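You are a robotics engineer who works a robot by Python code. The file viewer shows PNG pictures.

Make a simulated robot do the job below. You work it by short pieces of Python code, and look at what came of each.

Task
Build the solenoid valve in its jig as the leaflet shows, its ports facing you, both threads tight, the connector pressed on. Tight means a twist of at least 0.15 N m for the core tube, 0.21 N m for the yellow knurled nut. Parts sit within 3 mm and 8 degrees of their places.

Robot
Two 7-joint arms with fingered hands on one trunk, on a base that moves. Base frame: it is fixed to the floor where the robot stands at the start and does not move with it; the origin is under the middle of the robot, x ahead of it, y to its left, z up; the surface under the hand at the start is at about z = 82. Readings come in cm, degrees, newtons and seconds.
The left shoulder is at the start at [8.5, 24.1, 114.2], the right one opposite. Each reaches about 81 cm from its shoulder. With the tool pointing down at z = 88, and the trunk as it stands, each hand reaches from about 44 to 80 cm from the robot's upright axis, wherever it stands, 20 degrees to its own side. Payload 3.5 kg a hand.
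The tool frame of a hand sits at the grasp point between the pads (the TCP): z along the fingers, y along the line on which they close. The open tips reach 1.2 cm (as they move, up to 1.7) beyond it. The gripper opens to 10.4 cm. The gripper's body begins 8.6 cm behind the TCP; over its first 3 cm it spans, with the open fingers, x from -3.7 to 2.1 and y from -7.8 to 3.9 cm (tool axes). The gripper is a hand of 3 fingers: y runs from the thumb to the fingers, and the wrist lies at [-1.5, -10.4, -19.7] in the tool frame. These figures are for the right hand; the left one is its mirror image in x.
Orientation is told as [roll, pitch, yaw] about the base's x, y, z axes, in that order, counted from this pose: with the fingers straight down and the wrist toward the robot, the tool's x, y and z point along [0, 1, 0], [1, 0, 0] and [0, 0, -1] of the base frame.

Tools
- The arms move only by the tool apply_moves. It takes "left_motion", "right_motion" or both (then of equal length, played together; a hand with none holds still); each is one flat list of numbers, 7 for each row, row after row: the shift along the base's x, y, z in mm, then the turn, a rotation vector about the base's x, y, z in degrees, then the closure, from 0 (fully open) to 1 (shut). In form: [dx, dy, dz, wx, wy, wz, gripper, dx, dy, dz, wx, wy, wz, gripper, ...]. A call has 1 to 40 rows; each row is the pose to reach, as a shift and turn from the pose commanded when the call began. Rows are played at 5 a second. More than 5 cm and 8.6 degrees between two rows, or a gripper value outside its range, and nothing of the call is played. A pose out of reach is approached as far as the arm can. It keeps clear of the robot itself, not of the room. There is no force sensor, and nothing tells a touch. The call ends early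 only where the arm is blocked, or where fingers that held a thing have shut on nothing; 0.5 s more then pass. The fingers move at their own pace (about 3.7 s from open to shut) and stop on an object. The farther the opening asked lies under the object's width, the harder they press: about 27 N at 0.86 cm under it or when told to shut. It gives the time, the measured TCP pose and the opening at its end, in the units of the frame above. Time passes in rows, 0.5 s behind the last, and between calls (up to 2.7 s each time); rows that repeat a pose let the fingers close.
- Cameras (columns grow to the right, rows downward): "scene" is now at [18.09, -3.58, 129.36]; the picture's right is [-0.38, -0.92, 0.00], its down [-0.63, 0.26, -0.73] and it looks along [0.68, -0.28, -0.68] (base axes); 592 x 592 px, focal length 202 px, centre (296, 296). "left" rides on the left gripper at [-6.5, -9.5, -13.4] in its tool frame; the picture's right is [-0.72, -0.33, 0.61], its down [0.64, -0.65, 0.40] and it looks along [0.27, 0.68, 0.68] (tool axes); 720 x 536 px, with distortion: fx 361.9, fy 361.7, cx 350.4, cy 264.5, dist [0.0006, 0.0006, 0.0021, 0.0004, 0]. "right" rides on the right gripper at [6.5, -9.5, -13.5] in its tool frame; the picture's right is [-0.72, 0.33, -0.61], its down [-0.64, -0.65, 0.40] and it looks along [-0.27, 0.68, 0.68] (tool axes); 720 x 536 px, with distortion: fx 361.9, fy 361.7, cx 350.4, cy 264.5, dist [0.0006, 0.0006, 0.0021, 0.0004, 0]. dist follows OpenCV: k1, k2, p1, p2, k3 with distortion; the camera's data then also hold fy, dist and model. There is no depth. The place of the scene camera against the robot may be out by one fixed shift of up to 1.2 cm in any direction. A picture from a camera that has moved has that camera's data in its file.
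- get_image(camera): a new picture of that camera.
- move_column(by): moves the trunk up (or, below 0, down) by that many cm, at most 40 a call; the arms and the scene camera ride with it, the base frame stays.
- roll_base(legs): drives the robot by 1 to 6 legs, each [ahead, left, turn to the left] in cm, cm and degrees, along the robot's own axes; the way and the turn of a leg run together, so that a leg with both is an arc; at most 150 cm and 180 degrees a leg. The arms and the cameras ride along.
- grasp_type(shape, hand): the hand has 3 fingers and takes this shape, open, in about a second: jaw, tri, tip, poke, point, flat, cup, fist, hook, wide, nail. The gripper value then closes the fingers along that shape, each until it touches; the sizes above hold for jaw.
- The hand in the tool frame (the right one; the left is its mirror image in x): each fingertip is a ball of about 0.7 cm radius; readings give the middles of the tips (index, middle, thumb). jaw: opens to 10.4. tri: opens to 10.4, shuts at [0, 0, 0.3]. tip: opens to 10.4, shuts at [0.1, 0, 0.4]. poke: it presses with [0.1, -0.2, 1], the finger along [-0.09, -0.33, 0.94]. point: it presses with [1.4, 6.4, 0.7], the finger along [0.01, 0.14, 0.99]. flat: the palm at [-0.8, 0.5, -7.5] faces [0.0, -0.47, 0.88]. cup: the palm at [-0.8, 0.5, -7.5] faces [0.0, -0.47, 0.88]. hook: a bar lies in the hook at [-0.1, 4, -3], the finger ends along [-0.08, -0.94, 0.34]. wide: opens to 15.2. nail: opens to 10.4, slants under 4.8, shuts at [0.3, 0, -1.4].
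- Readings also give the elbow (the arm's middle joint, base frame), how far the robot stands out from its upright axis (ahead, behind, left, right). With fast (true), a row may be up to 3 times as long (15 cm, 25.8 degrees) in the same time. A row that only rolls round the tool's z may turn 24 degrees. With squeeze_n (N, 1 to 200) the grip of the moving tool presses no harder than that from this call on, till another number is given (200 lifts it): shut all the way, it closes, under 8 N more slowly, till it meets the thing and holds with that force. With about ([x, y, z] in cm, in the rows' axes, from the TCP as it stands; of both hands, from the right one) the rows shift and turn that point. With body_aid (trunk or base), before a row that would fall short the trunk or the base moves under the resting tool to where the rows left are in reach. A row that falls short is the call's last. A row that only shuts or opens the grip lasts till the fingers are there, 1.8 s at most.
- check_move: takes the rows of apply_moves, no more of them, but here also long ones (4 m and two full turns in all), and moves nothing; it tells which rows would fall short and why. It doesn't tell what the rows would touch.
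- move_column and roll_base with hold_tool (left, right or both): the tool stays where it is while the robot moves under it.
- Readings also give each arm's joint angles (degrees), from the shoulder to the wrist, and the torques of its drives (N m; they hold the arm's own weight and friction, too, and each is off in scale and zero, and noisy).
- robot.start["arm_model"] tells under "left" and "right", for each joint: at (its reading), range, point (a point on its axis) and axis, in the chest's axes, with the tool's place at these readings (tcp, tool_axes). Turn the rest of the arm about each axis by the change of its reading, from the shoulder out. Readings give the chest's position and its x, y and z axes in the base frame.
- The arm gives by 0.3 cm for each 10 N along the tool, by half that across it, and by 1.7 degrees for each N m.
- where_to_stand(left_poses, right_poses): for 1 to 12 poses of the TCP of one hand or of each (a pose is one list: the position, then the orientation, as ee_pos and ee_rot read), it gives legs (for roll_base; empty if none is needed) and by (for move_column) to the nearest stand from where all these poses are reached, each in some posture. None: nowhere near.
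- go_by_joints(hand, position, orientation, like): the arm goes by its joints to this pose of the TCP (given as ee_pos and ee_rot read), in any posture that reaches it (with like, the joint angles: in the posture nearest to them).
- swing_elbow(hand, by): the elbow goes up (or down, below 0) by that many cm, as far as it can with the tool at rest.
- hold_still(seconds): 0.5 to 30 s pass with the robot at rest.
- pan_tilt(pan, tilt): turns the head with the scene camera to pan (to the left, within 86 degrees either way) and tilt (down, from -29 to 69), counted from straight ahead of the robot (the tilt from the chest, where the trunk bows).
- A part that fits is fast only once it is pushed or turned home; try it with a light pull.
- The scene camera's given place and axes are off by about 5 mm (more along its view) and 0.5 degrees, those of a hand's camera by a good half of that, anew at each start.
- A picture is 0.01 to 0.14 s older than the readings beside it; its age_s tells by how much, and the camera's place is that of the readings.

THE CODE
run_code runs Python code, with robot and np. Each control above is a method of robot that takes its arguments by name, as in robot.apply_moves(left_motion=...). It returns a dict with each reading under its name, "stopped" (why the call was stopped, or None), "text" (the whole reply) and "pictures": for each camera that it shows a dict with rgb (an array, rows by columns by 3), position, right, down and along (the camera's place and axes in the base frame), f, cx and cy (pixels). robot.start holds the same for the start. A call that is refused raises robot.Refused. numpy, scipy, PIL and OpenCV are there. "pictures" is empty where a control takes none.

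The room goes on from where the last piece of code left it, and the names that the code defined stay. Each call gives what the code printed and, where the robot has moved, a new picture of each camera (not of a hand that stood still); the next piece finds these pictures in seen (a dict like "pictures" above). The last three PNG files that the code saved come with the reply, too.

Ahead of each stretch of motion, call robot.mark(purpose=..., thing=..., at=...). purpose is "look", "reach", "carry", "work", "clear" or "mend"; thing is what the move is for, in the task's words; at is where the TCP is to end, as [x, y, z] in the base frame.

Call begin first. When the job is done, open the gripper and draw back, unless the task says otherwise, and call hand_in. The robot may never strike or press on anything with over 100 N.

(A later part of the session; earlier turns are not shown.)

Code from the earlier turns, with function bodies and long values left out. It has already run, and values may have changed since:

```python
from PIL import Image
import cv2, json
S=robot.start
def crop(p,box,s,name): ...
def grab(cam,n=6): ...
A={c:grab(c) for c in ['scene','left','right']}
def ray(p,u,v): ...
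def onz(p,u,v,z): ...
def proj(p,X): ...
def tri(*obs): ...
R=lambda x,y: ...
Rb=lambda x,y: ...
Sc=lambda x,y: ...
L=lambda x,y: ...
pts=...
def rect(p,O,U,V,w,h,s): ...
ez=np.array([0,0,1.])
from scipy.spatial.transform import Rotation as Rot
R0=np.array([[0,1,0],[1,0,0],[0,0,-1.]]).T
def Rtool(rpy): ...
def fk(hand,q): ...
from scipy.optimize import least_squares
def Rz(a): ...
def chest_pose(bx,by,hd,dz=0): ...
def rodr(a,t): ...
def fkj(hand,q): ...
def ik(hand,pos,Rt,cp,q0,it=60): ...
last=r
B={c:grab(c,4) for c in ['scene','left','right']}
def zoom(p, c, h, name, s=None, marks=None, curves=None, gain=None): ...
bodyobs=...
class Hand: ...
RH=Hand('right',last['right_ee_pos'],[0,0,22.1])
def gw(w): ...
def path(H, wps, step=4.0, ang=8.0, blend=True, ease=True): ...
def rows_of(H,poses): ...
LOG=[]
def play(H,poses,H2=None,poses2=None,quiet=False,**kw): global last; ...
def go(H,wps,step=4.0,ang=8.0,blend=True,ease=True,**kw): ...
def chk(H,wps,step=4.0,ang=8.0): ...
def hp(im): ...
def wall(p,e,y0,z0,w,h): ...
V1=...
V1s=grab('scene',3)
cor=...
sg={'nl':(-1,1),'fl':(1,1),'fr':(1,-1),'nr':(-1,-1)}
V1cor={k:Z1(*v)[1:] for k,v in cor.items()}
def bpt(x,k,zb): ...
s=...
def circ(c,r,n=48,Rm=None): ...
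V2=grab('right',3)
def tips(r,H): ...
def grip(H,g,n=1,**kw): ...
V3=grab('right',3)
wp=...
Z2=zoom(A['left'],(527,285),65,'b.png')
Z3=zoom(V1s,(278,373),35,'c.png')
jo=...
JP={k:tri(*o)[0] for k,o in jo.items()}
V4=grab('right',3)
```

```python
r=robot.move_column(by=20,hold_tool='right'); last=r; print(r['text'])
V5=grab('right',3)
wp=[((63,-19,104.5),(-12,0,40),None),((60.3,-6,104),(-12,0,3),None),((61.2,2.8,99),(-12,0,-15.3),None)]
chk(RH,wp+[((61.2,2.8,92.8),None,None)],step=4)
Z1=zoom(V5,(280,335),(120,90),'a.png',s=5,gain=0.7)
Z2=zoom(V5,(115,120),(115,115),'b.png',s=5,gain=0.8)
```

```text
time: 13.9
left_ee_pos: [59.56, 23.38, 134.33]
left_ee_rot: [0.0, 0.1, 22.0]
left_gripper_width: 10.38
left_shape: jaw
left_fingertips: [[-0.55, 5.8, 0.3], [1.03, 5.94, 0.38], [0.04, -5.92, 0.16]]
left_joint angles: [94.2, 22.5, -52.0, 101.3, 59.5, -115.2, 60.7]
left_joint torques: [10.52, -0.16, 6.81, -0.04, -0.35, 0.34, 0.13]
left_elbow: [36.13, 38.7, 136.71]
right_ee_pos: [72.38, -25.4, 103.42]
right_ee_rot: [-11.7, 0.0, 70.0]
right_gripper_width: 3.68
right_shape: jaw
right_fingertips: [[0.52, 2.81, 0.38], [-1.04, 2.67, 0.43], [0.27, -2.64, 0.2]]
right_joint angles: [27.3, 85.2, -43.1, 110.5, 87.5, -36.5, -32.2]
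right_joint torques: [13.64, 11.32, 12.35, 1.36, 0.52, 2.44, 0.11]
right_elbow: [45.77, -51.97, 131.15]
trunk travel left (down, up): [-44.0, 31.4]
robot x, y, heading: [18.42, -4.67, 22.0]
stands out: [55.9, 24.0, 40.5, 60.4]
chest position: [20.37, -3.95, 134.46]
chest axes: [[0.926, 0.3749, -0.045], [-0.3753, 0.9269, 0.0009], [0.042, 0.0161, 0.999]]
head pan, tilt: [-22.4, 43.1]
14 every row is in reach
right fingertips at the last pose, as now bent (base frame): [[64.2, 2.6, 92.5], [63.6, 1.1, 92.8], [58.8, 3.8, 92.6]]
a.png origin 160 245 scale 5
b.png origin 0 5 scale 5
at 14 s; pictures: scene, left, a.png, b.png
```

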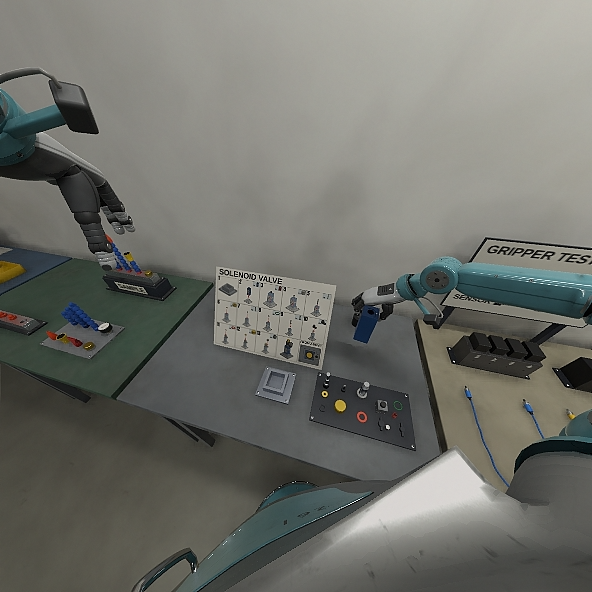

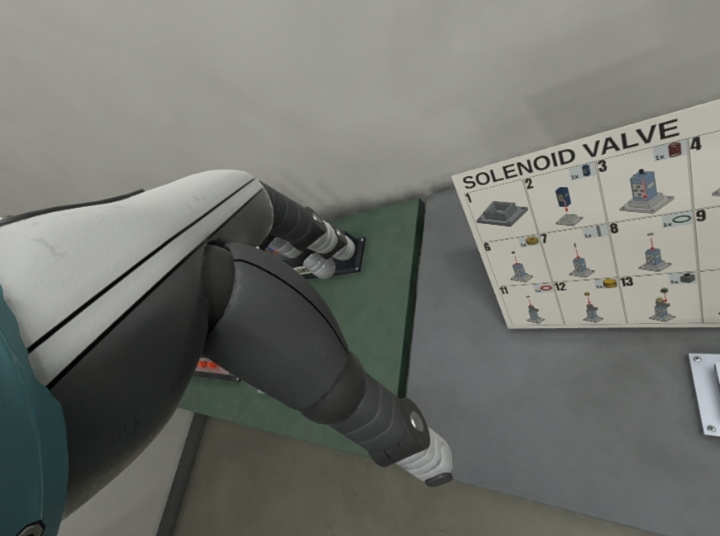

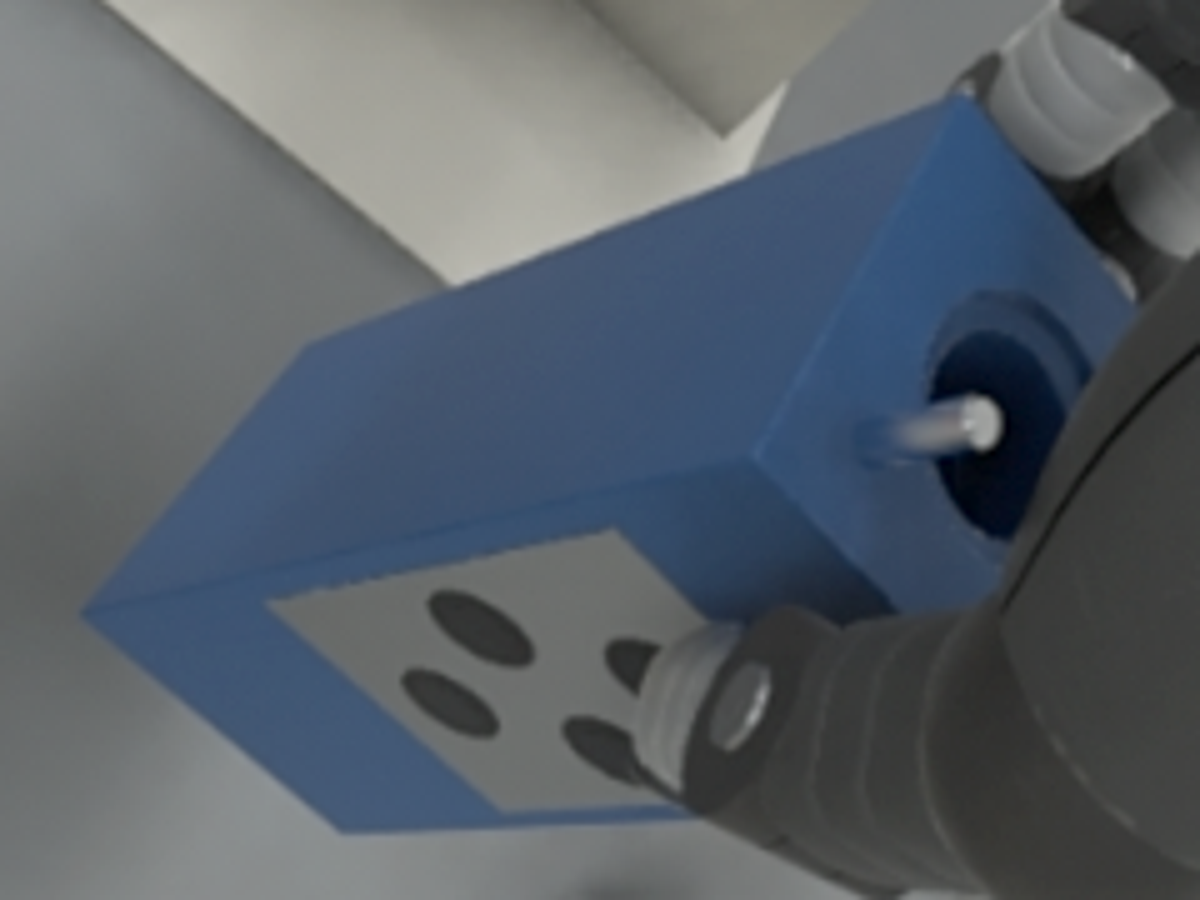

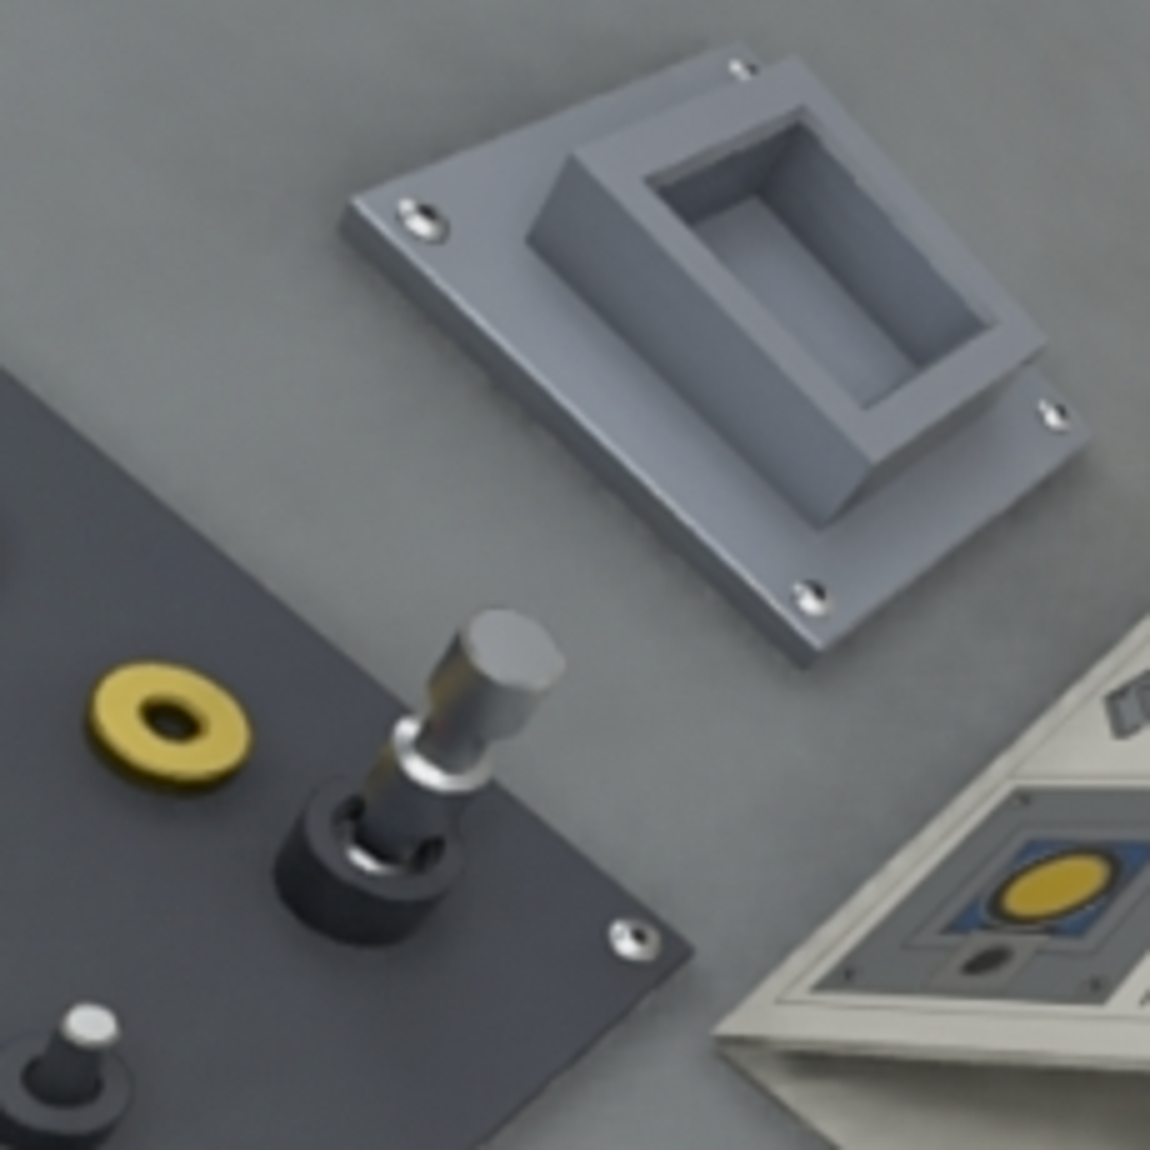

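```python
VIEWS={}; OBS=[]
def addv(name,p,cam): p['name']=name; p['cam']=cam; VIEWS[name]=p
for c in A: addv('A'+c,A[c],c); addv('B'+c,B[c],c)
addv('V1',V1,'right'); addv('V2',V2,'right'); addv('V5',V5,'right'); addv('V1s',V1s,'scene')
def ob(k,*os_):
    for p,u,v in os_: OBS.append((k,p['name'],u,v))
def sub(p,u,v,w=3):
    g=cv2.cvtColor(p['rgb'],cv2.COLOR_RGB2GRAY); c=cv2.cornerSubPix(g,np.array([[[u,v]]],np.float32),(w,w),(-1,-1),(3,40,0.01))[0,0]
    return (p,float(c[0]),float(c[1])) if np.hypot(c[0]-u,c[1]-v)<2.5 else (p,u,v)
for k,o in pts.items(): ob(k,*o)
for k in ('t_nl','t_fl','t_fr','t_nr','b_nl','b_nr','pin'): ob('old'+k,*bodyobs[k])
ob('coil top',bodyobs['coil'][1],(V2,167,451.5),(V5,308.5,450.5))
ob('leaflet corner',sub(B['right'],38.5,378),Z2(714,1032),sub(V2,108,20))
ob('stand',sub(*Rb(146,773)),sub(B['right'],226,327),sub(V1,138,321),sub(V2,240,272))
ob('gfoot',sub(V1,223.5,264),sub(V2,303,227),Z1(724,139))
ob('gtop',sub(V1,376,53),sub(V2,499,6))
ob('stand2',sub(V1,390,192),sub(V2,431,175))
ob('leaf tr',(A['scene'],256.4,204.2),sub(B['right'],304,241),(B['scene'],363,232.5))
ob('leaf tl',sub(V1,559,71),sub(V5,496,41),sub(B['left'],373.5,70),sub(B['scene'],198.5,215.5))
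ob('leaf bl',sub(V5,303,57),sub(B['left'],464,287.5),sub(B['scene'],197,322),sub(A['left'],340.5,314.5),sub(A['scene'],129.3,315.7))
ob('screw far left',(B['right'],10.5,383),Z2(634,939))
ob('spool top',Z2(513,651)); ob('brass',Z2(170,719)); ob('pin top',Z2(90,1025))
ob('jig fr screw',Z2(813,596),Z3(829,303)); ob('jig nr screw',Z2(424,220),Z3(707,772)); ob('jig nl screw',Z2(743,69),Z3(153,627)); ob('jig fl screw',Z2(1055,414),Z3(337,190))
for k,o in jo.items(): ob('j'+k,*o)
for k,v in {'fl':(1001,323),'fr':(862,411),'nr':(643,179),'nl':(803,105),'o_nl':(796,55),'o_nr':(571,152),'ob_nr':(525,239)}.items(): ob('j'+k,Z2(*v))
MOUNT={c:np.zeros(6) for c in ('left','right','scene')}
def corr(p,m=None,dv=None):
    m=MOUNT[p['cam']] if m is None else m
    Rc=np.stack([p['right'],p['down'],p['along']],1); U,_,Vt=np.linalg.svd(Rc); Rc=U@Vt
    pos=p['position']+Rc@m[:3]; Rc=Rc@Rot.from_rotvec(m[3:],degrees=True).as_matrix()
    if dv is not None: pos=pos+dv[:3]; Rc=Rot.from_rotvec(dv[3:],degrees=True).as_matrix()@Rc
    q=dict(p); q.update(position=pos,right=Rc[:,0],down=Rc[:,1],along=Rc[:,2]); return q
PT={}; DV={}
def BA(verbose=True,sp=0.08,sr=0.08):
    keys=sorted({k for k,*_ in OBS if sum(o[0]==k for o in OBS)>=2}); vn=sorted({o[1] for o in OBS}); cams=list(MOUNT)
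    X0=[PT[k] if k in PT else tri(*[(corr(VIEWS[n]),u,v) for kk,n,u,v in OBS if kk==k])[0] for k in keys]
    x0=np.r_[np.concatenate([MOUNT[c] for c in cams]),np.concatenate([DV.get(n,np.zeros(6)) for n in vn]),np.ravel(X0)]
    per={n:([keys.index(o[0]) for o in OBS if o[1]==n and o[0] in keys],np.array([o[2:] for o in OBS if o[1]==n and o[0] in keys])) for n in vn}
    def f(x):
        M=x[:18].reshape(3,6); D=x[18:18+6*len(vn)].reshape(-1,6); X=x[18+6*len(vn):].reshape(-1,3); res=[]
        for i,n in enumerate(vn):
            p=VIEWS[n]; q=corr(p,M[cams.index(p['cam'])],D[i]); res.append(((proj(q,X[per[n][0]])-per[n][1])/0.4).ravel())
        res.append((M/np.array([[.3]*6,[.3]*6,[.8]*3+[.5]*3])).ravel()); res.append((D/np.array([sp]*3+[sr]*3)).ravel())
        return np.concatenate(res)
    s=least_squares(f,x0,loss='soft_l1',f_scale=2.0); x=s.x
    sd=np.sqrt(np.diag(np.linalg.inv(s.jac.T@s.jac)))
    for i,c in enumerate(cams): MOUNT[c]=x[6*i:6*i+6]; print(c,MOUNT[c],'+-',sd[6*i:6*i+6])
    for i,n in enumerate(vn): DV[n]=x[18+6*i:24+6*i]
    for i,k in enumerate(keys): PT[k]=x[18+6*len(vn)+3*i:][:3]
    for k,n,u,v in OBS:
        if k in keys:
            e=proj(corr(VIEWS[n],None,DV[n]),PT[k])[0]-(u,v)
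            if np.hypot(*e)>1.1: print('  resid',k,n,e)
    if verbose:
        for n in vn: print(n,DV[n])
        for k in keys: print(k,PT[k])
BA()
held={'t_nl':Z1(962,90),'t_nr':Z1(754,459),'b_nl':Z1(305,345),'b_nr':Z1(80,613),'b_fr':Z1(341,833)}
```

```text
left [-0.28  0.4   0.31 -0.16  0.13 -0.24] +- [0.2  0.19 0.21 0.18 0.18 0.16]
right [ 0.37 -0.07 -0.18  0.54 -0.26  0.12] +- [0.19 0.14 0.2  0.15 0.15 0.14]
scene [-0.34 -0.03  0.79  0.28 -0.16 -0.13] +- [0.21 0.28 0.23 0.23 0.21 0.16]
Aleft [ 0.    0.01  0.03 -0.03 -0.01  0.  ]
Aright [-0.06 -0.03  0.01  0.05  0.09 -0.03]
Ascene [ 0.    0.07  0.01  0.07 -0.02  0.04]
Bleft [-0.01  0.02 -0.04  0.01  0.03  0.01]
Bright [ 0.07  0.01 -0.03  0.01 -0.04 -0.05]
Bscene [ 0.   -0.02 -0.03 -0.03  0.01 -0.01]
V1 [-0.06  0.02 -0.02 -0.    0.03  0.05]
V1s [ 0.03 -0.04  0.01 -0.03 -0.02 -0.02]
V2 [-0.01 -0.05  0.09 -0.03  0.    0.08]
V5 [ 0.04  0.01 -0.03  0.03 -0.07 -0.01]
brass [ 57.48 -12.2   83.31]
coil top [ 87.04 -29.04  86.5 ]
conn top [ 53.42 -28.48  86.31]
gfoot [85.59 -8.71 82.24]
gtop [ 79.8   -7.17 102.51]
jfl [64.1   5.06 85.3 ]
jfr [62.79  0.27 85.29]
jig fl screw [66.24  6.77 82.82]
jig fr screw [63.86 -2.37 82.82]
jig nl screw [58.    8.91 82.91]
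jig nr screw [55.76 -0.18 82.74]
jnl [59.26  6.32 85.31]
jnr [58.03  1.53 85.35]
jo_nl [58.66  7.29 85.34]
jo_nr [57.01  0.93 85.32]
job_nl [58.6   7.29 82.97]
job_nr [57.01  0.96 82.78]
leaf bl [76.51 28.59 82.31]
leaf tl [ 91.19  24.93 108.22]
leaf tr [ 80.58 -15.94 108.34]
leaflet corner [ 66.02 -11.95  82.07]
nut [ 53.7  -16.26  84.47]
oldb_nl [ 87.48 -14.6   81.92]
oldb_nr [ 87.9  -19.09  81.89]
oldpin [ 88.7  -18.17  95.6 ]
oldt_fl [ 92.22 -14.11  94.22]
oldt_fr [ 92.58 -18.71  94.24]
oldt_nl [ 87.48 -14.64  94.44]
oldt_nr [ 88.04 -19.08  94.13]
oring [ 54.25 -34.08  82.78]
pin top [ 59.03 -18.34  85.83]
red washer [ 51.18 -22.46  82.73]
screw far left [ 64.17 -11.33  82.62]
screw far right [ 57.22 -37.84  82.46]
screw near left [51.13 -7.88 82.5 ]
screw near right [ 44.19 -34.47  82.55]
spool top [ 60.45 -12.95  90.45]
spring top [ 51.49 -31.85  83.84]
stand [ 84.46 -16.94  82.17]
stand2 [94.95 23.66 82.15]
tube top [ 57.52 -23.79  90.07]
white [ 48.38 -28.84  83.53]
at 14 s; pictures: none, as the robot has not moved
```

```python
TH=-14.75; ex=Rz(TH)[:,0]; ey=Rz(TH)[:,1]
def cv_(p): return corr(p,None,DV.get(p.get('name')))
f=lambda x:np.concatenate([proj(cv_(V1),bpt(x,k,82.05))[0]-V1cor[k] for k in cor])
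s=least_squares(f,[87,-22,5,4.6,12]); print(s.x,np.abs(s.fun).max()); BW,BH=s.x[3:]
def bmodel(k): a,b=sg[k[2:]]; return np.array([a*BW/2,b*BW/2,BH if k[0]=='t' else 0])
def fitbody(p,obs,x0):
    f=lambda x:np.concatenate([proj(p,x[:3]+Rot.from_euler('xyz',x[3:],degrees=True).apply(bmodel(k)))[0]-o[1:] for k,o in obs.items()])
    s=least_squares(f,x0); print('body',s.x,'res',np.abs(s.fun).max().round(2)); return s.x
xb=fitbody(cv_(V5),held,[72,-25,93,0,0,-20])
# tool pose from the camera's own data
CT={}
def camR(p): 
    U,_,Vt=np.linalg.svd(np.stack([p['right'],p['down'],p['along']],1)); return U@Vt
for p,rr in ((V1,LOG[0][2]),(V2,LOG[1][2]),(V4,LOG[3][2]),(V5,last),(A['right'],S)):
    Rt=Rtool(rr['right_ee_rot']); print(Rt.T@(p['position']-rr['right_ee_pos']),Rot.from_matrix(Rt.T@camR(p)).as_rotvec(degrees=True))
for p,i in ((V1,0),(V2,1),(V4,3)):
    q=LOG[i][1]; Rt=Rtool(q[3:6]); print('cmd',Rt.T@(p['position']-q[:3]),Rot.from_matrix(Rt.T@camR(p)).as_rotvec(degrees=True))
```

```text
[ 87.87 -22.4    6.26   4.49  12.57] 0.3713254911494914
body [ 72.67 -25.2   92.73   1.33  -1.53 -21.85] res 0.44
[  6.37  -9.47 -13.51] [-38.81  47.84 134.42]
[  6.53  -9.54 -13.26] [-38.84  47.96 134.32]
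[  6.54  -9.4  -13.46] [-38.96  47.88 134.26]
[  6.53  -9.5  -13.39] [-38.85  47.71 134.43]
[  6.46  -9.51 -13.41] [-38.8   47.98 134.37]
cmd [  6.43  -9.44 -13.55] [-38.59  47.93 134.53]
cmd [  6.35  -9.33 -13.48] [-38.66  47.85 134.61]
cmd [  6.28  -9.22 -13.5 ] [-38.62  47.86 134.51]
at 14 s; pictures: none, as the robot has not moved
```

```python
def retarget(H,pb,Rb_,pt,Rt_):
    dR=Rt_@Rb_.T; pos=np.asarray(pt)+dR@(H.p-pb); e=Rot.from_matrix(dR@H.R@R0.T).as_euler('xyz',degrees=True); return pos,e
E=lambda e:Rot.from_euler('xyz',e,degrees=True).as_matrix()
JC=np.array([61.05,3.30,85.3])
pos,e=retarget(RH,xb[:3],E(xb[3:]),JC+ez*2.0,Rz(TH-90)); print(pos,e)
wp=[((63.5,-19,104.5),(-12.5,0.5,42),None),((60.3,-7,104),(e[0],e[1],5),None),(pos+[0,-0.5,3],e,None),(pos,e,None)]
r=chk(RH,wp)
if 'every row' in r['text']:
    robot.mark(purpose='carry',thing='valve body',at=[float(v) for v in pos-ez*4.5])
    go(RH,wp,step=3.5,ang=7)
    V6=grab('right',3); addv('V6',V6,'right')
    Z1=zoom(V6,(245,350),(145,110),'a.png',s=5,gain=0.7)
```

```text
[60.84  3.58 98.09] [-10.43   1.28 -12.9 ]
13 every row is in reach
right fingertips at the last pose, as now bent (base frame): [[63.8, 3.5, 97.7], [63.4, 2.0, 98.0], [58.4, 4.5, 98.0]]
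right t 17.4 cmd [ 60.84   3.58  98.09 -10.43   1.28 -12.9    1.  ] 
   meas [61.2, 3.77, 98.02] [-10.5, 1.7, -12.8] w 3.67 
   tips [[0.52, 2.81, 0.38], [-1.04, 2.67, 0.43], [0.27, -2.68, 0.28]] 
   q [71.1, 12.6, -96.9, 96.7, 41.8, -108.0, 116.1] tq [18.88, -1.52, 9.08, 1.69, -1.89, -1.47, 0.11] elbow [58.3, -18.58, 123.12]
a.png origin 100 240 scale 5
at 17 s; pictures: scene, right, a.png
```

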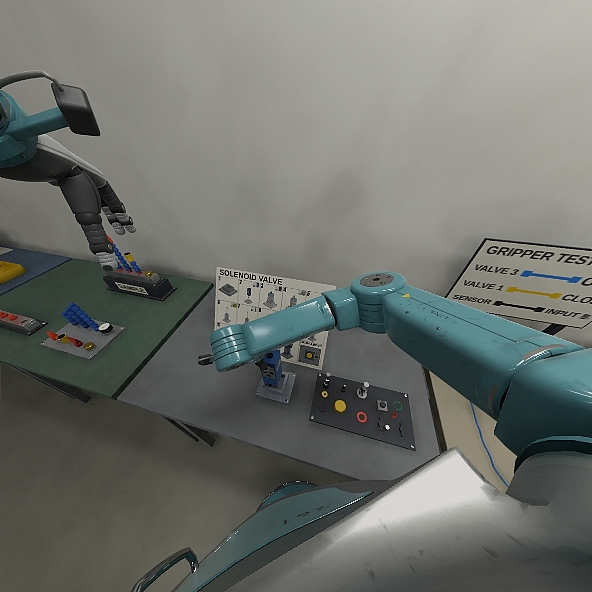

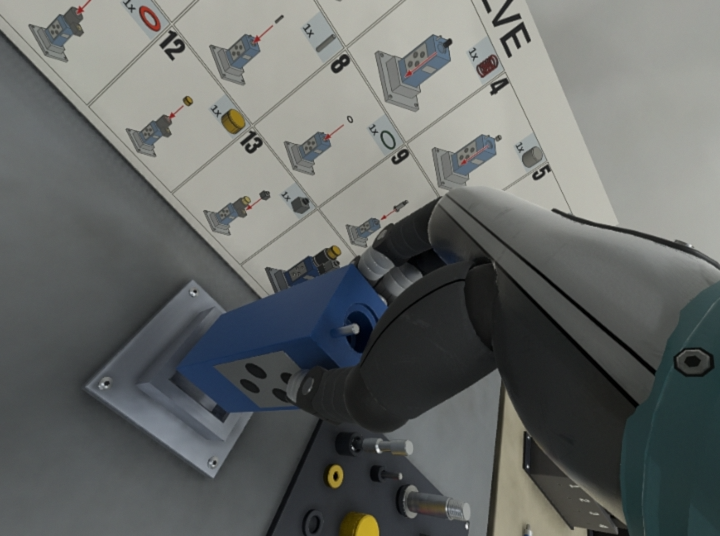

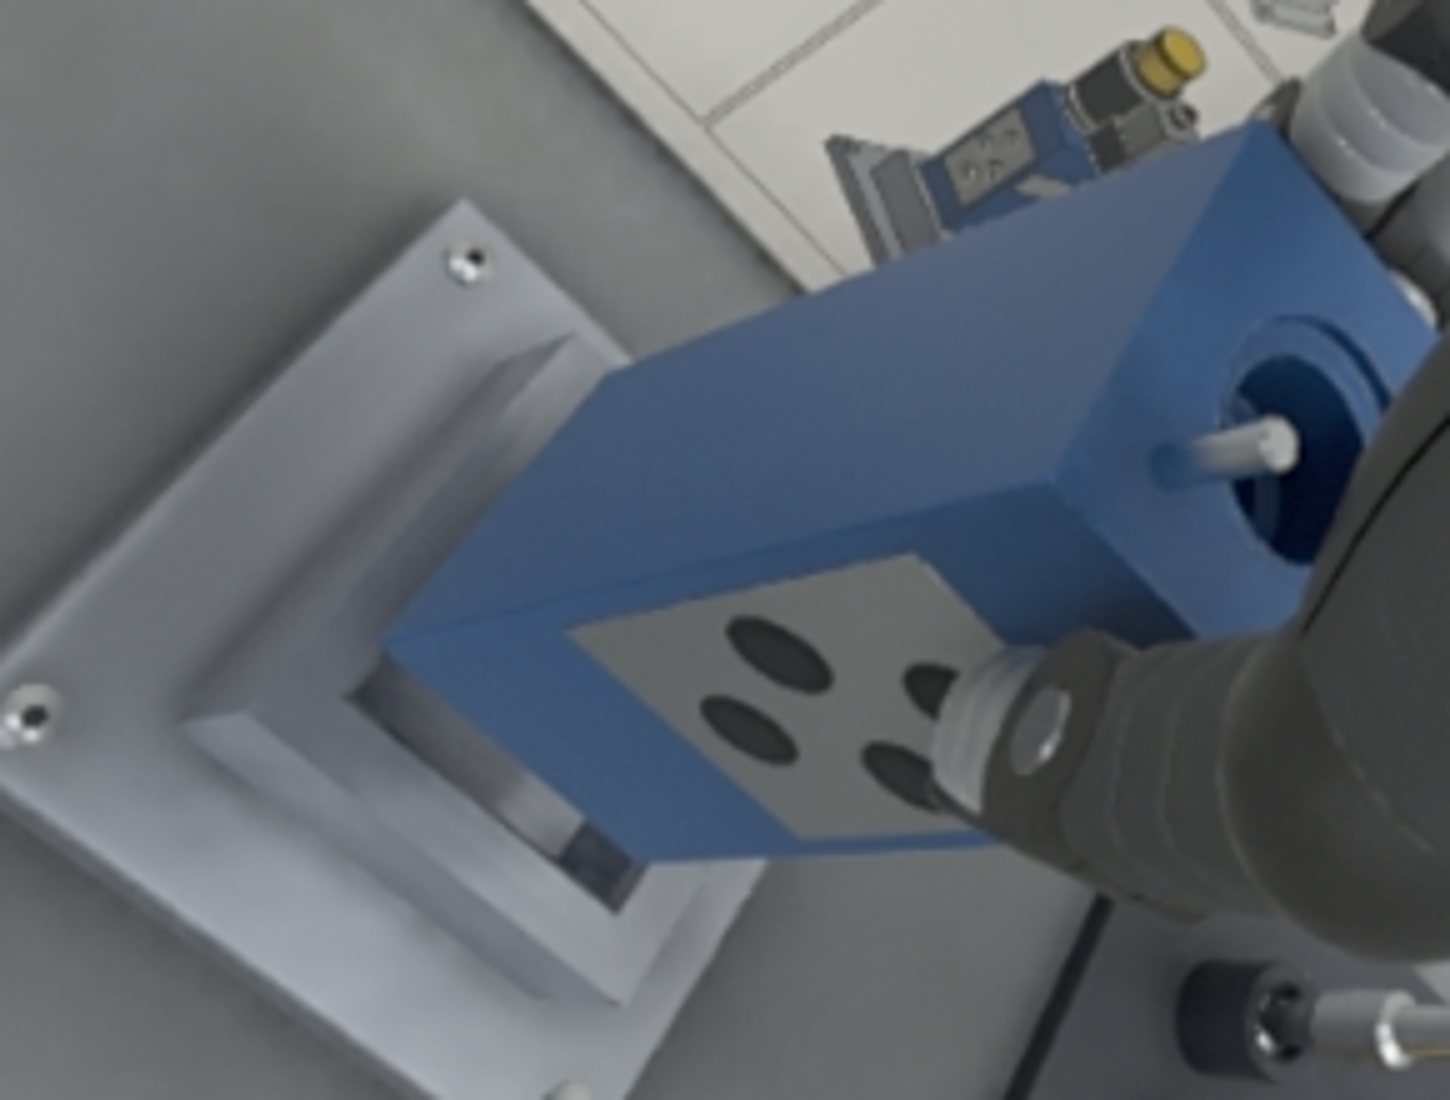

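```python
held={'t_nl':Z1(1262,115),'t_nr':Z1(1054,483),'b_nl':Z1(606,374),'b_nr':Z1(381,643),'b_fr':Z1(641,862)}
ob('jnl',Z1(344,696)); ob('jnr',Z1(617,915)); ob('jo_nl',Z1(243,713)); ob('jo_nr',Z1(621,1005)); ob('jig fl screw',Z1(469,262)); ob('jig nl screw',Z1(30,716))
Z2=zoom(V6,(340,470),(140,66),'a.png',s=5,gain=0.7,marks=[proj(cv_(V6),PT[k])[0] for k in ('brass','spool top','pin top','tube top','nut','jig nr screw')])
for k,n,u,v in OBS:
    if n=='V6': print(k,proj(cv_(V6),PT[k])[0]-(u,v))
fitbody(cv_(V6),held,[61,3,87,0,0,-105]);
C2=PT['leaflet corner']; up=(PT['leaf tr']-C2); up/=np.linalg.norm(up)
im=rect(cv_(V6),C2+ey*42+up*28,-ey,-up,36,28,42); Image.fromarray(im).save('b.png')
```

```text
a.png origin 200 404 scale 5
jnl [-5.51 -0.27]
jnr [-4.06 -0.05]
jo_nl [-4.66 -0.17]
jo_nr [-3.86  0.32]
jig fl screw [-3.74 -0.17]
jig nl screw [-6.58  2.69]
body [  61.24    3.83   87.36   -0.29   -0.6  -104.81] res 0.36
at 17 s; pictures: a.png, b.png
```

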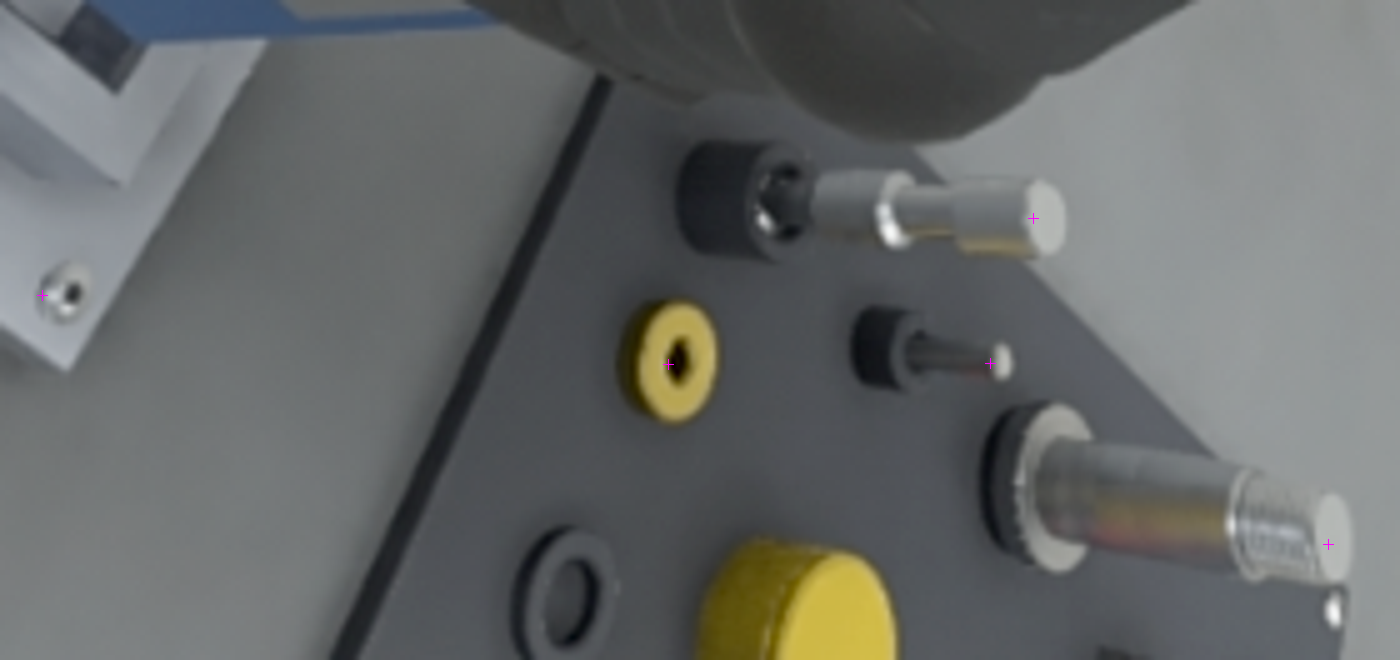

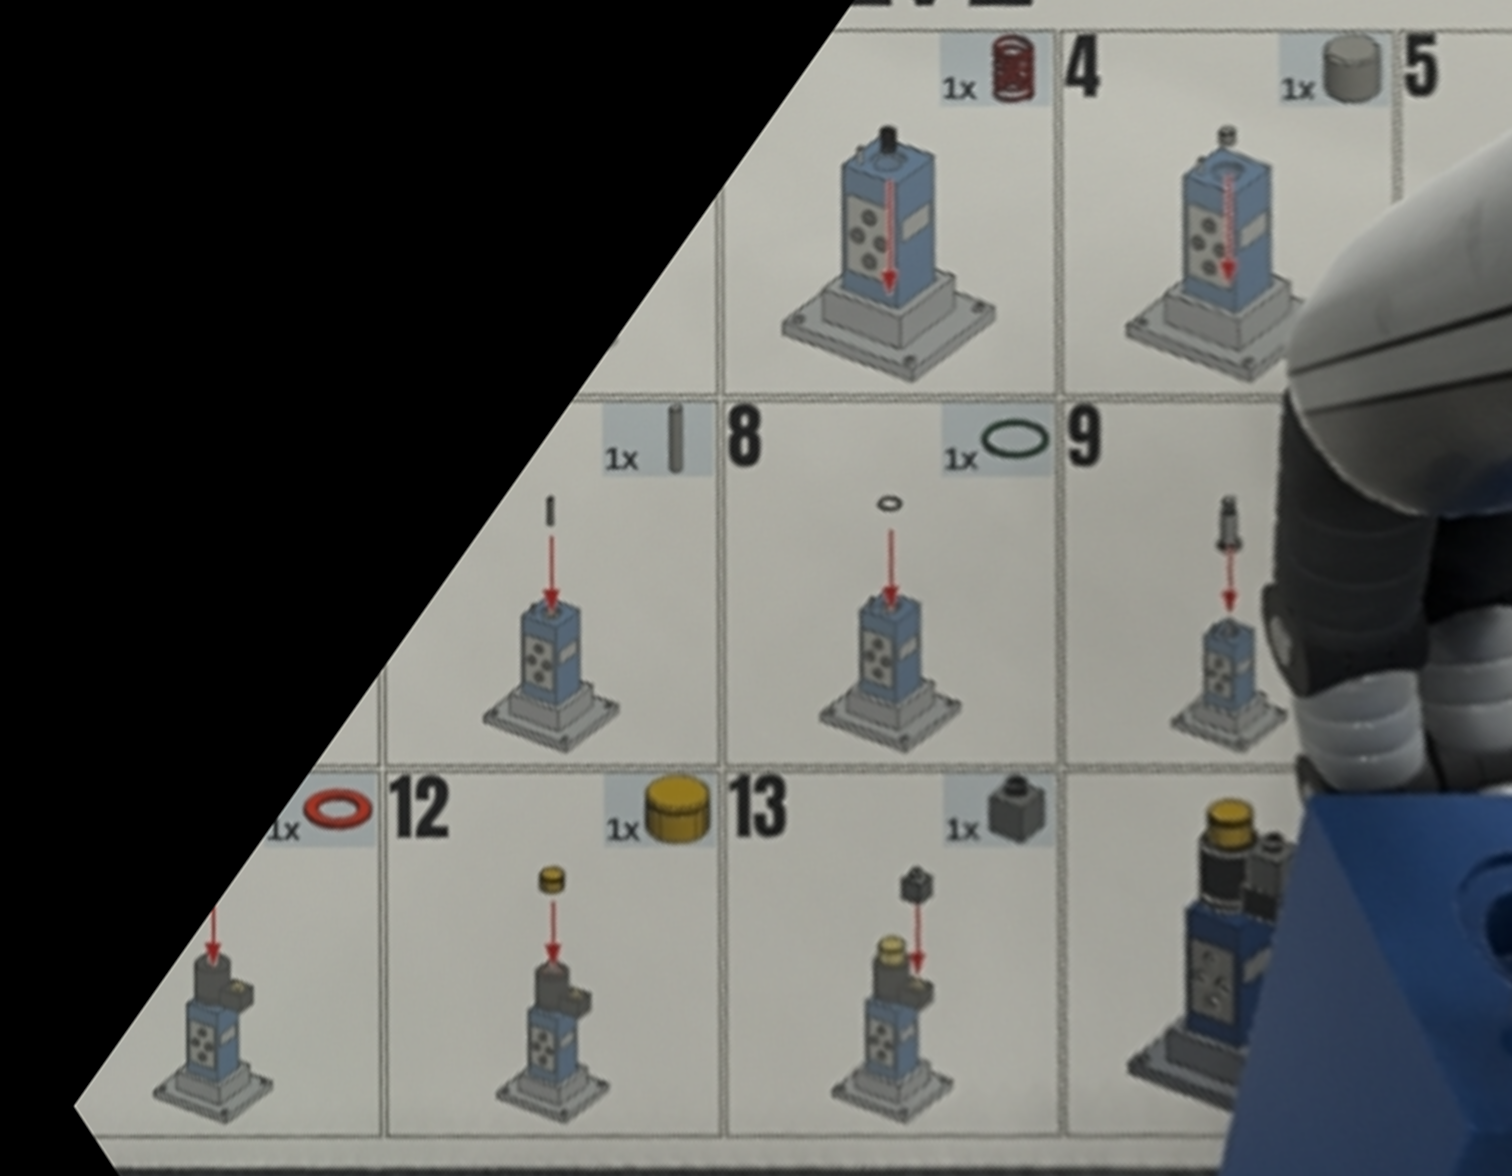

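```python
ob('jig nr screw',Z2(68,292)); ob('brass',Z2(678,360)); ob('spool top',Z2(1045,218)); ob('pin top',Z2(1002,361)); ob('tube top',Z2(1334,537)); ob('screw far right',Z2(1335,608))
BA(False,sp=0.1,sr=0.1)
print({n:DV[n].round(2).tolist() for n in DV})
for k in ('jfl','jfr','jnr','jnl','stand','leaflet corner','jig nl screw'): print(k,PT[k])
JC=np.mean([PT[k] for k in ('jfl','jfr','jnr','jnl')],0); print(JC)
f=lambda x:np.concatenate([proj(cv_(V1),bpt(x,k,PT['stand'][2]-0.12))[0]-V1cor[k] for k in cor])
s=least_squares(f,[87,-22,5,4.6,12]); print(s.x,np.abs(s.fun).max()); BW,BH=s.x[3:]
xb=fitbody(cv_(V6),held,[61,3,87,0,0,-105])
```

```text
left [-0.21  0.36  0.29 -0.05  0.14 -0.2 ] +- [0.19 0.18 0.21 0.17 0.18 0.16]
right [ 0.35 -0.17 -0.3   0.39 -0.21  0.1 ] +- [0.19 0.12 0.18 0.14 0.13 0.13]
scene [-0.38 -0.05  0.79  0.33 -0.03 -0.1 ] +- [0.21 0.28 0.24 0.23 0.21 0.15]
  resid jig nl screw V5 [1.31 0.42]
{'Aleft': [0.01, 0.03, 0.04, -0.04, -0.02, 0.0], 'Aright': [-0.03, -0.06, 0.04, 0.05, 0.06, -0.02], 'Ascene': [0.01, 0.09, 0.02, 0.08, -0.04, 0.05], 'Bleft': [-0.01, 0.02, -0.06, 0.0, 0.03, 0.01], 'Bright': [0.1, -0.02, -0.06, -0.01, -0.05, -0.08], 'Bscene': [0.01, -0.02, -0.03, -0.05, 0.01, -0.01], 'V1': [-0.08, 0.02, -0.01, 0.01, 0.04, 0.07], 'V1s': [0.02, -0.05, 0.0, -0.04, -0.02, -0.03], 'V2': [-0.03, -0.06, 0.14, -0.03, 0.02, 0.1], 'V5': [0.03, 0.02, -0.04, 0.04, -0.12, -0.03], 'V6': [-0.03, 0.05, -0.03, 0.05, 0.05, -0.0]}
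jfl [64.09  4.95 85.42]
jfr [62.78  0.17 85.42]
jnr [58.01  1.43 85.47]
jnl [59.26  6.19 85.44]
stand [ 84.37 -17.04  82.35]
leaflet corner [ 65.97 -12.02  82.23]
jig nl screw [58.09  8.81 83.03]
[61.03  3.18 85.44]
[ 87.75 -22.48   6.2    4.48  12.52] 0.5931394865876314
body [  61.12    4.02   87.48   -0.45   -0.62 -104.93] res 0.38
at 17 s; pictures: none, as the robot has not moved
```

```python
pos,e=retarget(RH,xb[:3],E(xb[3:]),JC+ez*0.35,Rz(TH-90)); print(pos,e)
go(RH,[(pos,e,None)],step=1.0)
V7=grab('right',3); addv('V7',V7,'right')
def sq(c,w,yaw=TH): return np.asarray(c)+np.array([[1,1,0],[1,-1,0],[-1,-1,0],[-1,1,0],[1,1,0]])*w/2@Rz(yaw).T
Z1=zoom(V7,(245,350),(145,110),'a.png',s=5,gain=0.7,curves=[sq(JC,4.96)],marks=[o[1:] for o in held.values()])
```

```text
[60.65  2.66 96.39] [ -9.82   0.81 -12.71]
right t 19.3 cmd [ 60.65   2.66  96.39  -9.82   0.81 -12.71   1.  ] 
   meas [60.92, 2.79, 96.49] [-10.1, 1.1, -12.9] w 3.67 
   tips [[0.52, 2.81, 0.38], [-1.04, 2.67, 0.43], [0.18, -2.66, 0.35]] 
   q [72.3, 13.7, -101.8, 98.3, 42.5, -104.9, 120.1] tq [19.13, -2.12, 9.05, 1.29, -1.85, -1.74, 0.13] elbow [58.61, -19.03, 123.23]
a.png origin 100 240 scale 5
at 19 s; pictures: scene, right, a.png
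```

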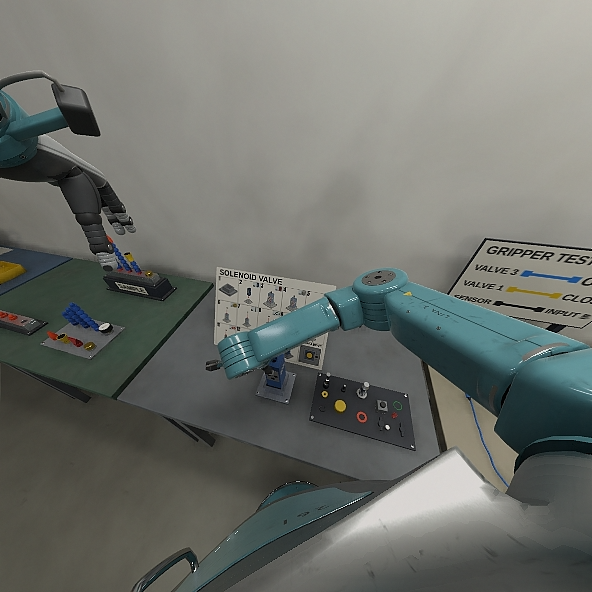

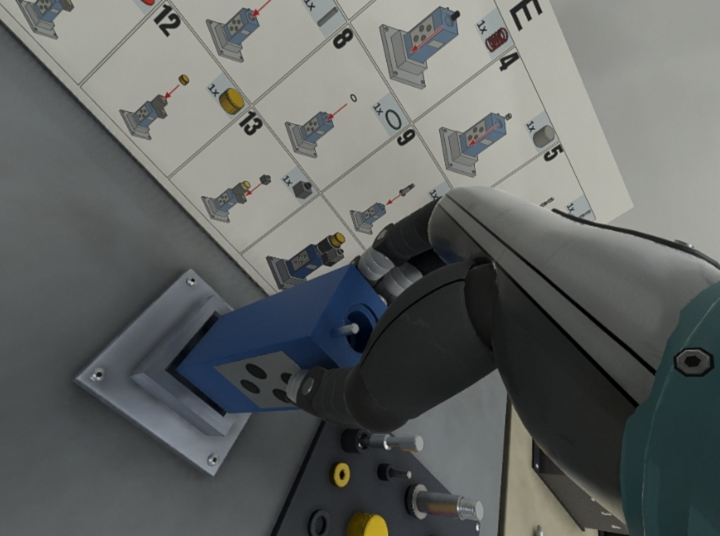

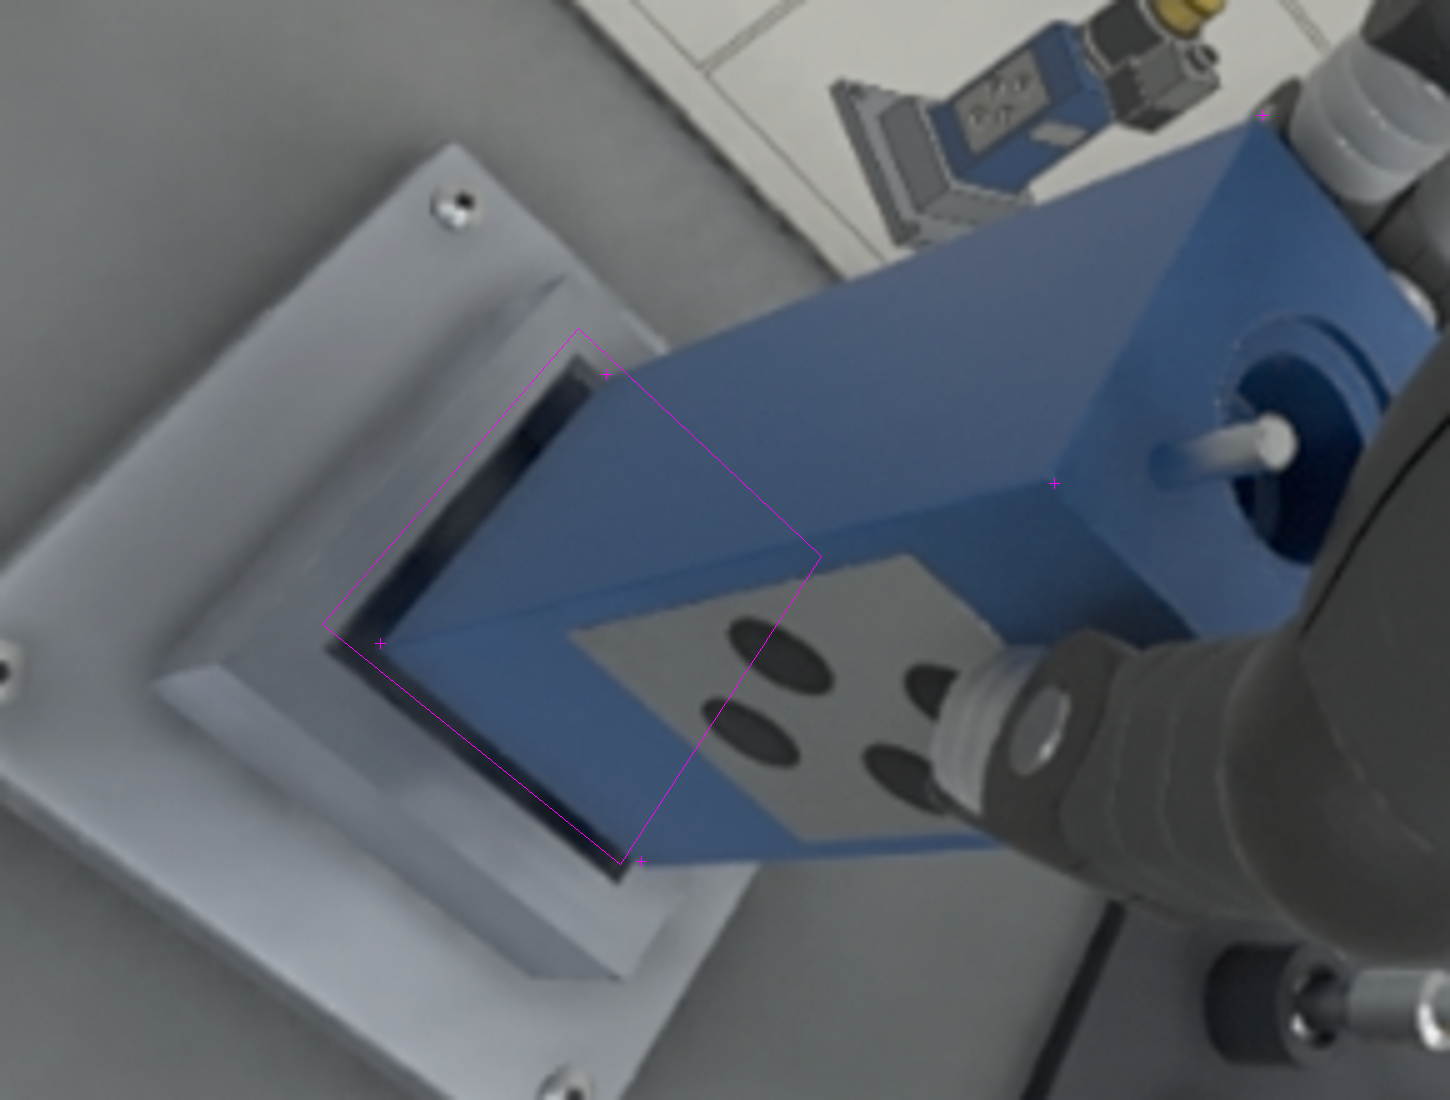

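```python
held={'t_nl':Z1(1262,115),'t_nr':Z1(1052,482),'b_nl':Z1(607,377),'b_nr':Z1(381,645),'b_fr':Z1(642,865)}
ob('jnl',Z1(324,650)); ob('jnr',Z1(618,884)); ob('jfl',Z1(577,351)); ob('jo_nl',Z1(216,664)); ob('jo_nr',Z1(622,979)); ob('jig fl screw',Z1(457,206))
BA(False,sp=0.12,sr=0.2); print({n:DV[n].round(2).tolist() for n in DV})
JC=np.mean([PT[k] for k in ('jfl','jfr','jnr','jnl')],0); print(JC,[np.linalg.norm(PT['j'+a]-PT['j'+b]).round(2) for a,b in (('fl','fr'),('fr','nr'),('nr','nl'),('nl','fl'))])
xb=fitbody(cv_(V7),held,[61,3,87,0,0,-105]); print((xb[:3]-JC)@Rz(TH))
```

```text
left [-0.17  0.32  0.31 -0.03  0.1  -0.14] +- [0.2  0.19 0.22 0.2  0.2  0.19]
right [ 0.33 -0.18 -0.27  0.4  -0.2   0.11] +- [0.2  0.13 0.18 0.16 0.15 0.15]
scene [-0.42 -0.03  0.82  0.36  0.03 -0.07] +- [0.24 0.29 0.25 0.26 0.24 0.19]
  resid jig nl screw V5 [1.31 0.41]
{'Aleft': [-0.0, 0.06, 0.03, -0.08, -0.04, 0.03], 'Aright': [-0.01, -0.08, 0.05, 0.1, 0.08, -0.02], 'Ascene': [0.01, 0.06, 0.01, 0.14, -0.08, 0.08], 'Bleft': [0.01, 0.01, -0.07, -0.01, 0.06, -0.0], 'Bright': [0.07, -0.02, -0.07, -0.01, -0.07, -0.12], 'Bscene': [0.01, -0.01, -0.02, -0.08, 0.01, -0.02], 'V1': [-0.06, -0.0, 0.01, 0.06, 0.08, 0.16], 'V1s': [0.02, -0.03, 0.0, -0.08, -0.04, -0.05], 'V2': [-0.01, -0.04, 0.17, -0.0, 0.05, 0.17], 'V5': [-0.01, 0.03, -0.05, 0.06, -0.2, -0.03], 'V6': [-0.02, 0.01, 0.02, 0.08, 0.1, -0.01], 'V7': [0.0, 0.03, -0.05, 0.05, 0.02, -0.02]}
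[61.05  3.17 85.48] [np.float64(4.94), np.float64(4.92), np.float64(4.91), np.float64(4.98)]
body [  61.01    3.     86.      0.12   -0.13 -105.11] res 0.3
[ 0.01 -0.17  0.52]
at 19 s; pictures: none, as the robot has not moved
```

```python
p1=RH.p+0.14*ey-ez*0.25; e=RH.rpy()+[0,0,0.3]
go(RH,[(p1,e,None),(p1-ez*2.85,e,None)],step=0.7,blend=False)
V8=grab('right',3); addv('V8',V8,'right')
Z1=zoom(cv_(V8),(245,350),(145,110),'a.png',s=5,gain=0.7,curves=[sq(JC,4.96)],marks=[o[1:] for o in held.values()])
```

```text
right t 20.6 cmd [ 60.68   2.79  93.29  -9.82   0.81 -12.41   1.  ] 
   meas [60.8, 3.03, 93.72] [-10.0, 0.9, -12.4] w 3.67 
   tips [[0.52, 2.81, 0.38], [-1.04, 2.67, 0.43], [0.26, -2.72, 0.29]] 
   q [69.4, 12.5, -103.5, 94.5, 39.6, -102.0, 119.9] tq [17.94, -2.65, 8.29, 1.74, -1.28, -1.46, 0.05] elbow [57.92, -18.67, 122.13]
a.png origin 100 240 scale 5
at 21 s; pictures: scene, right, a.png
```

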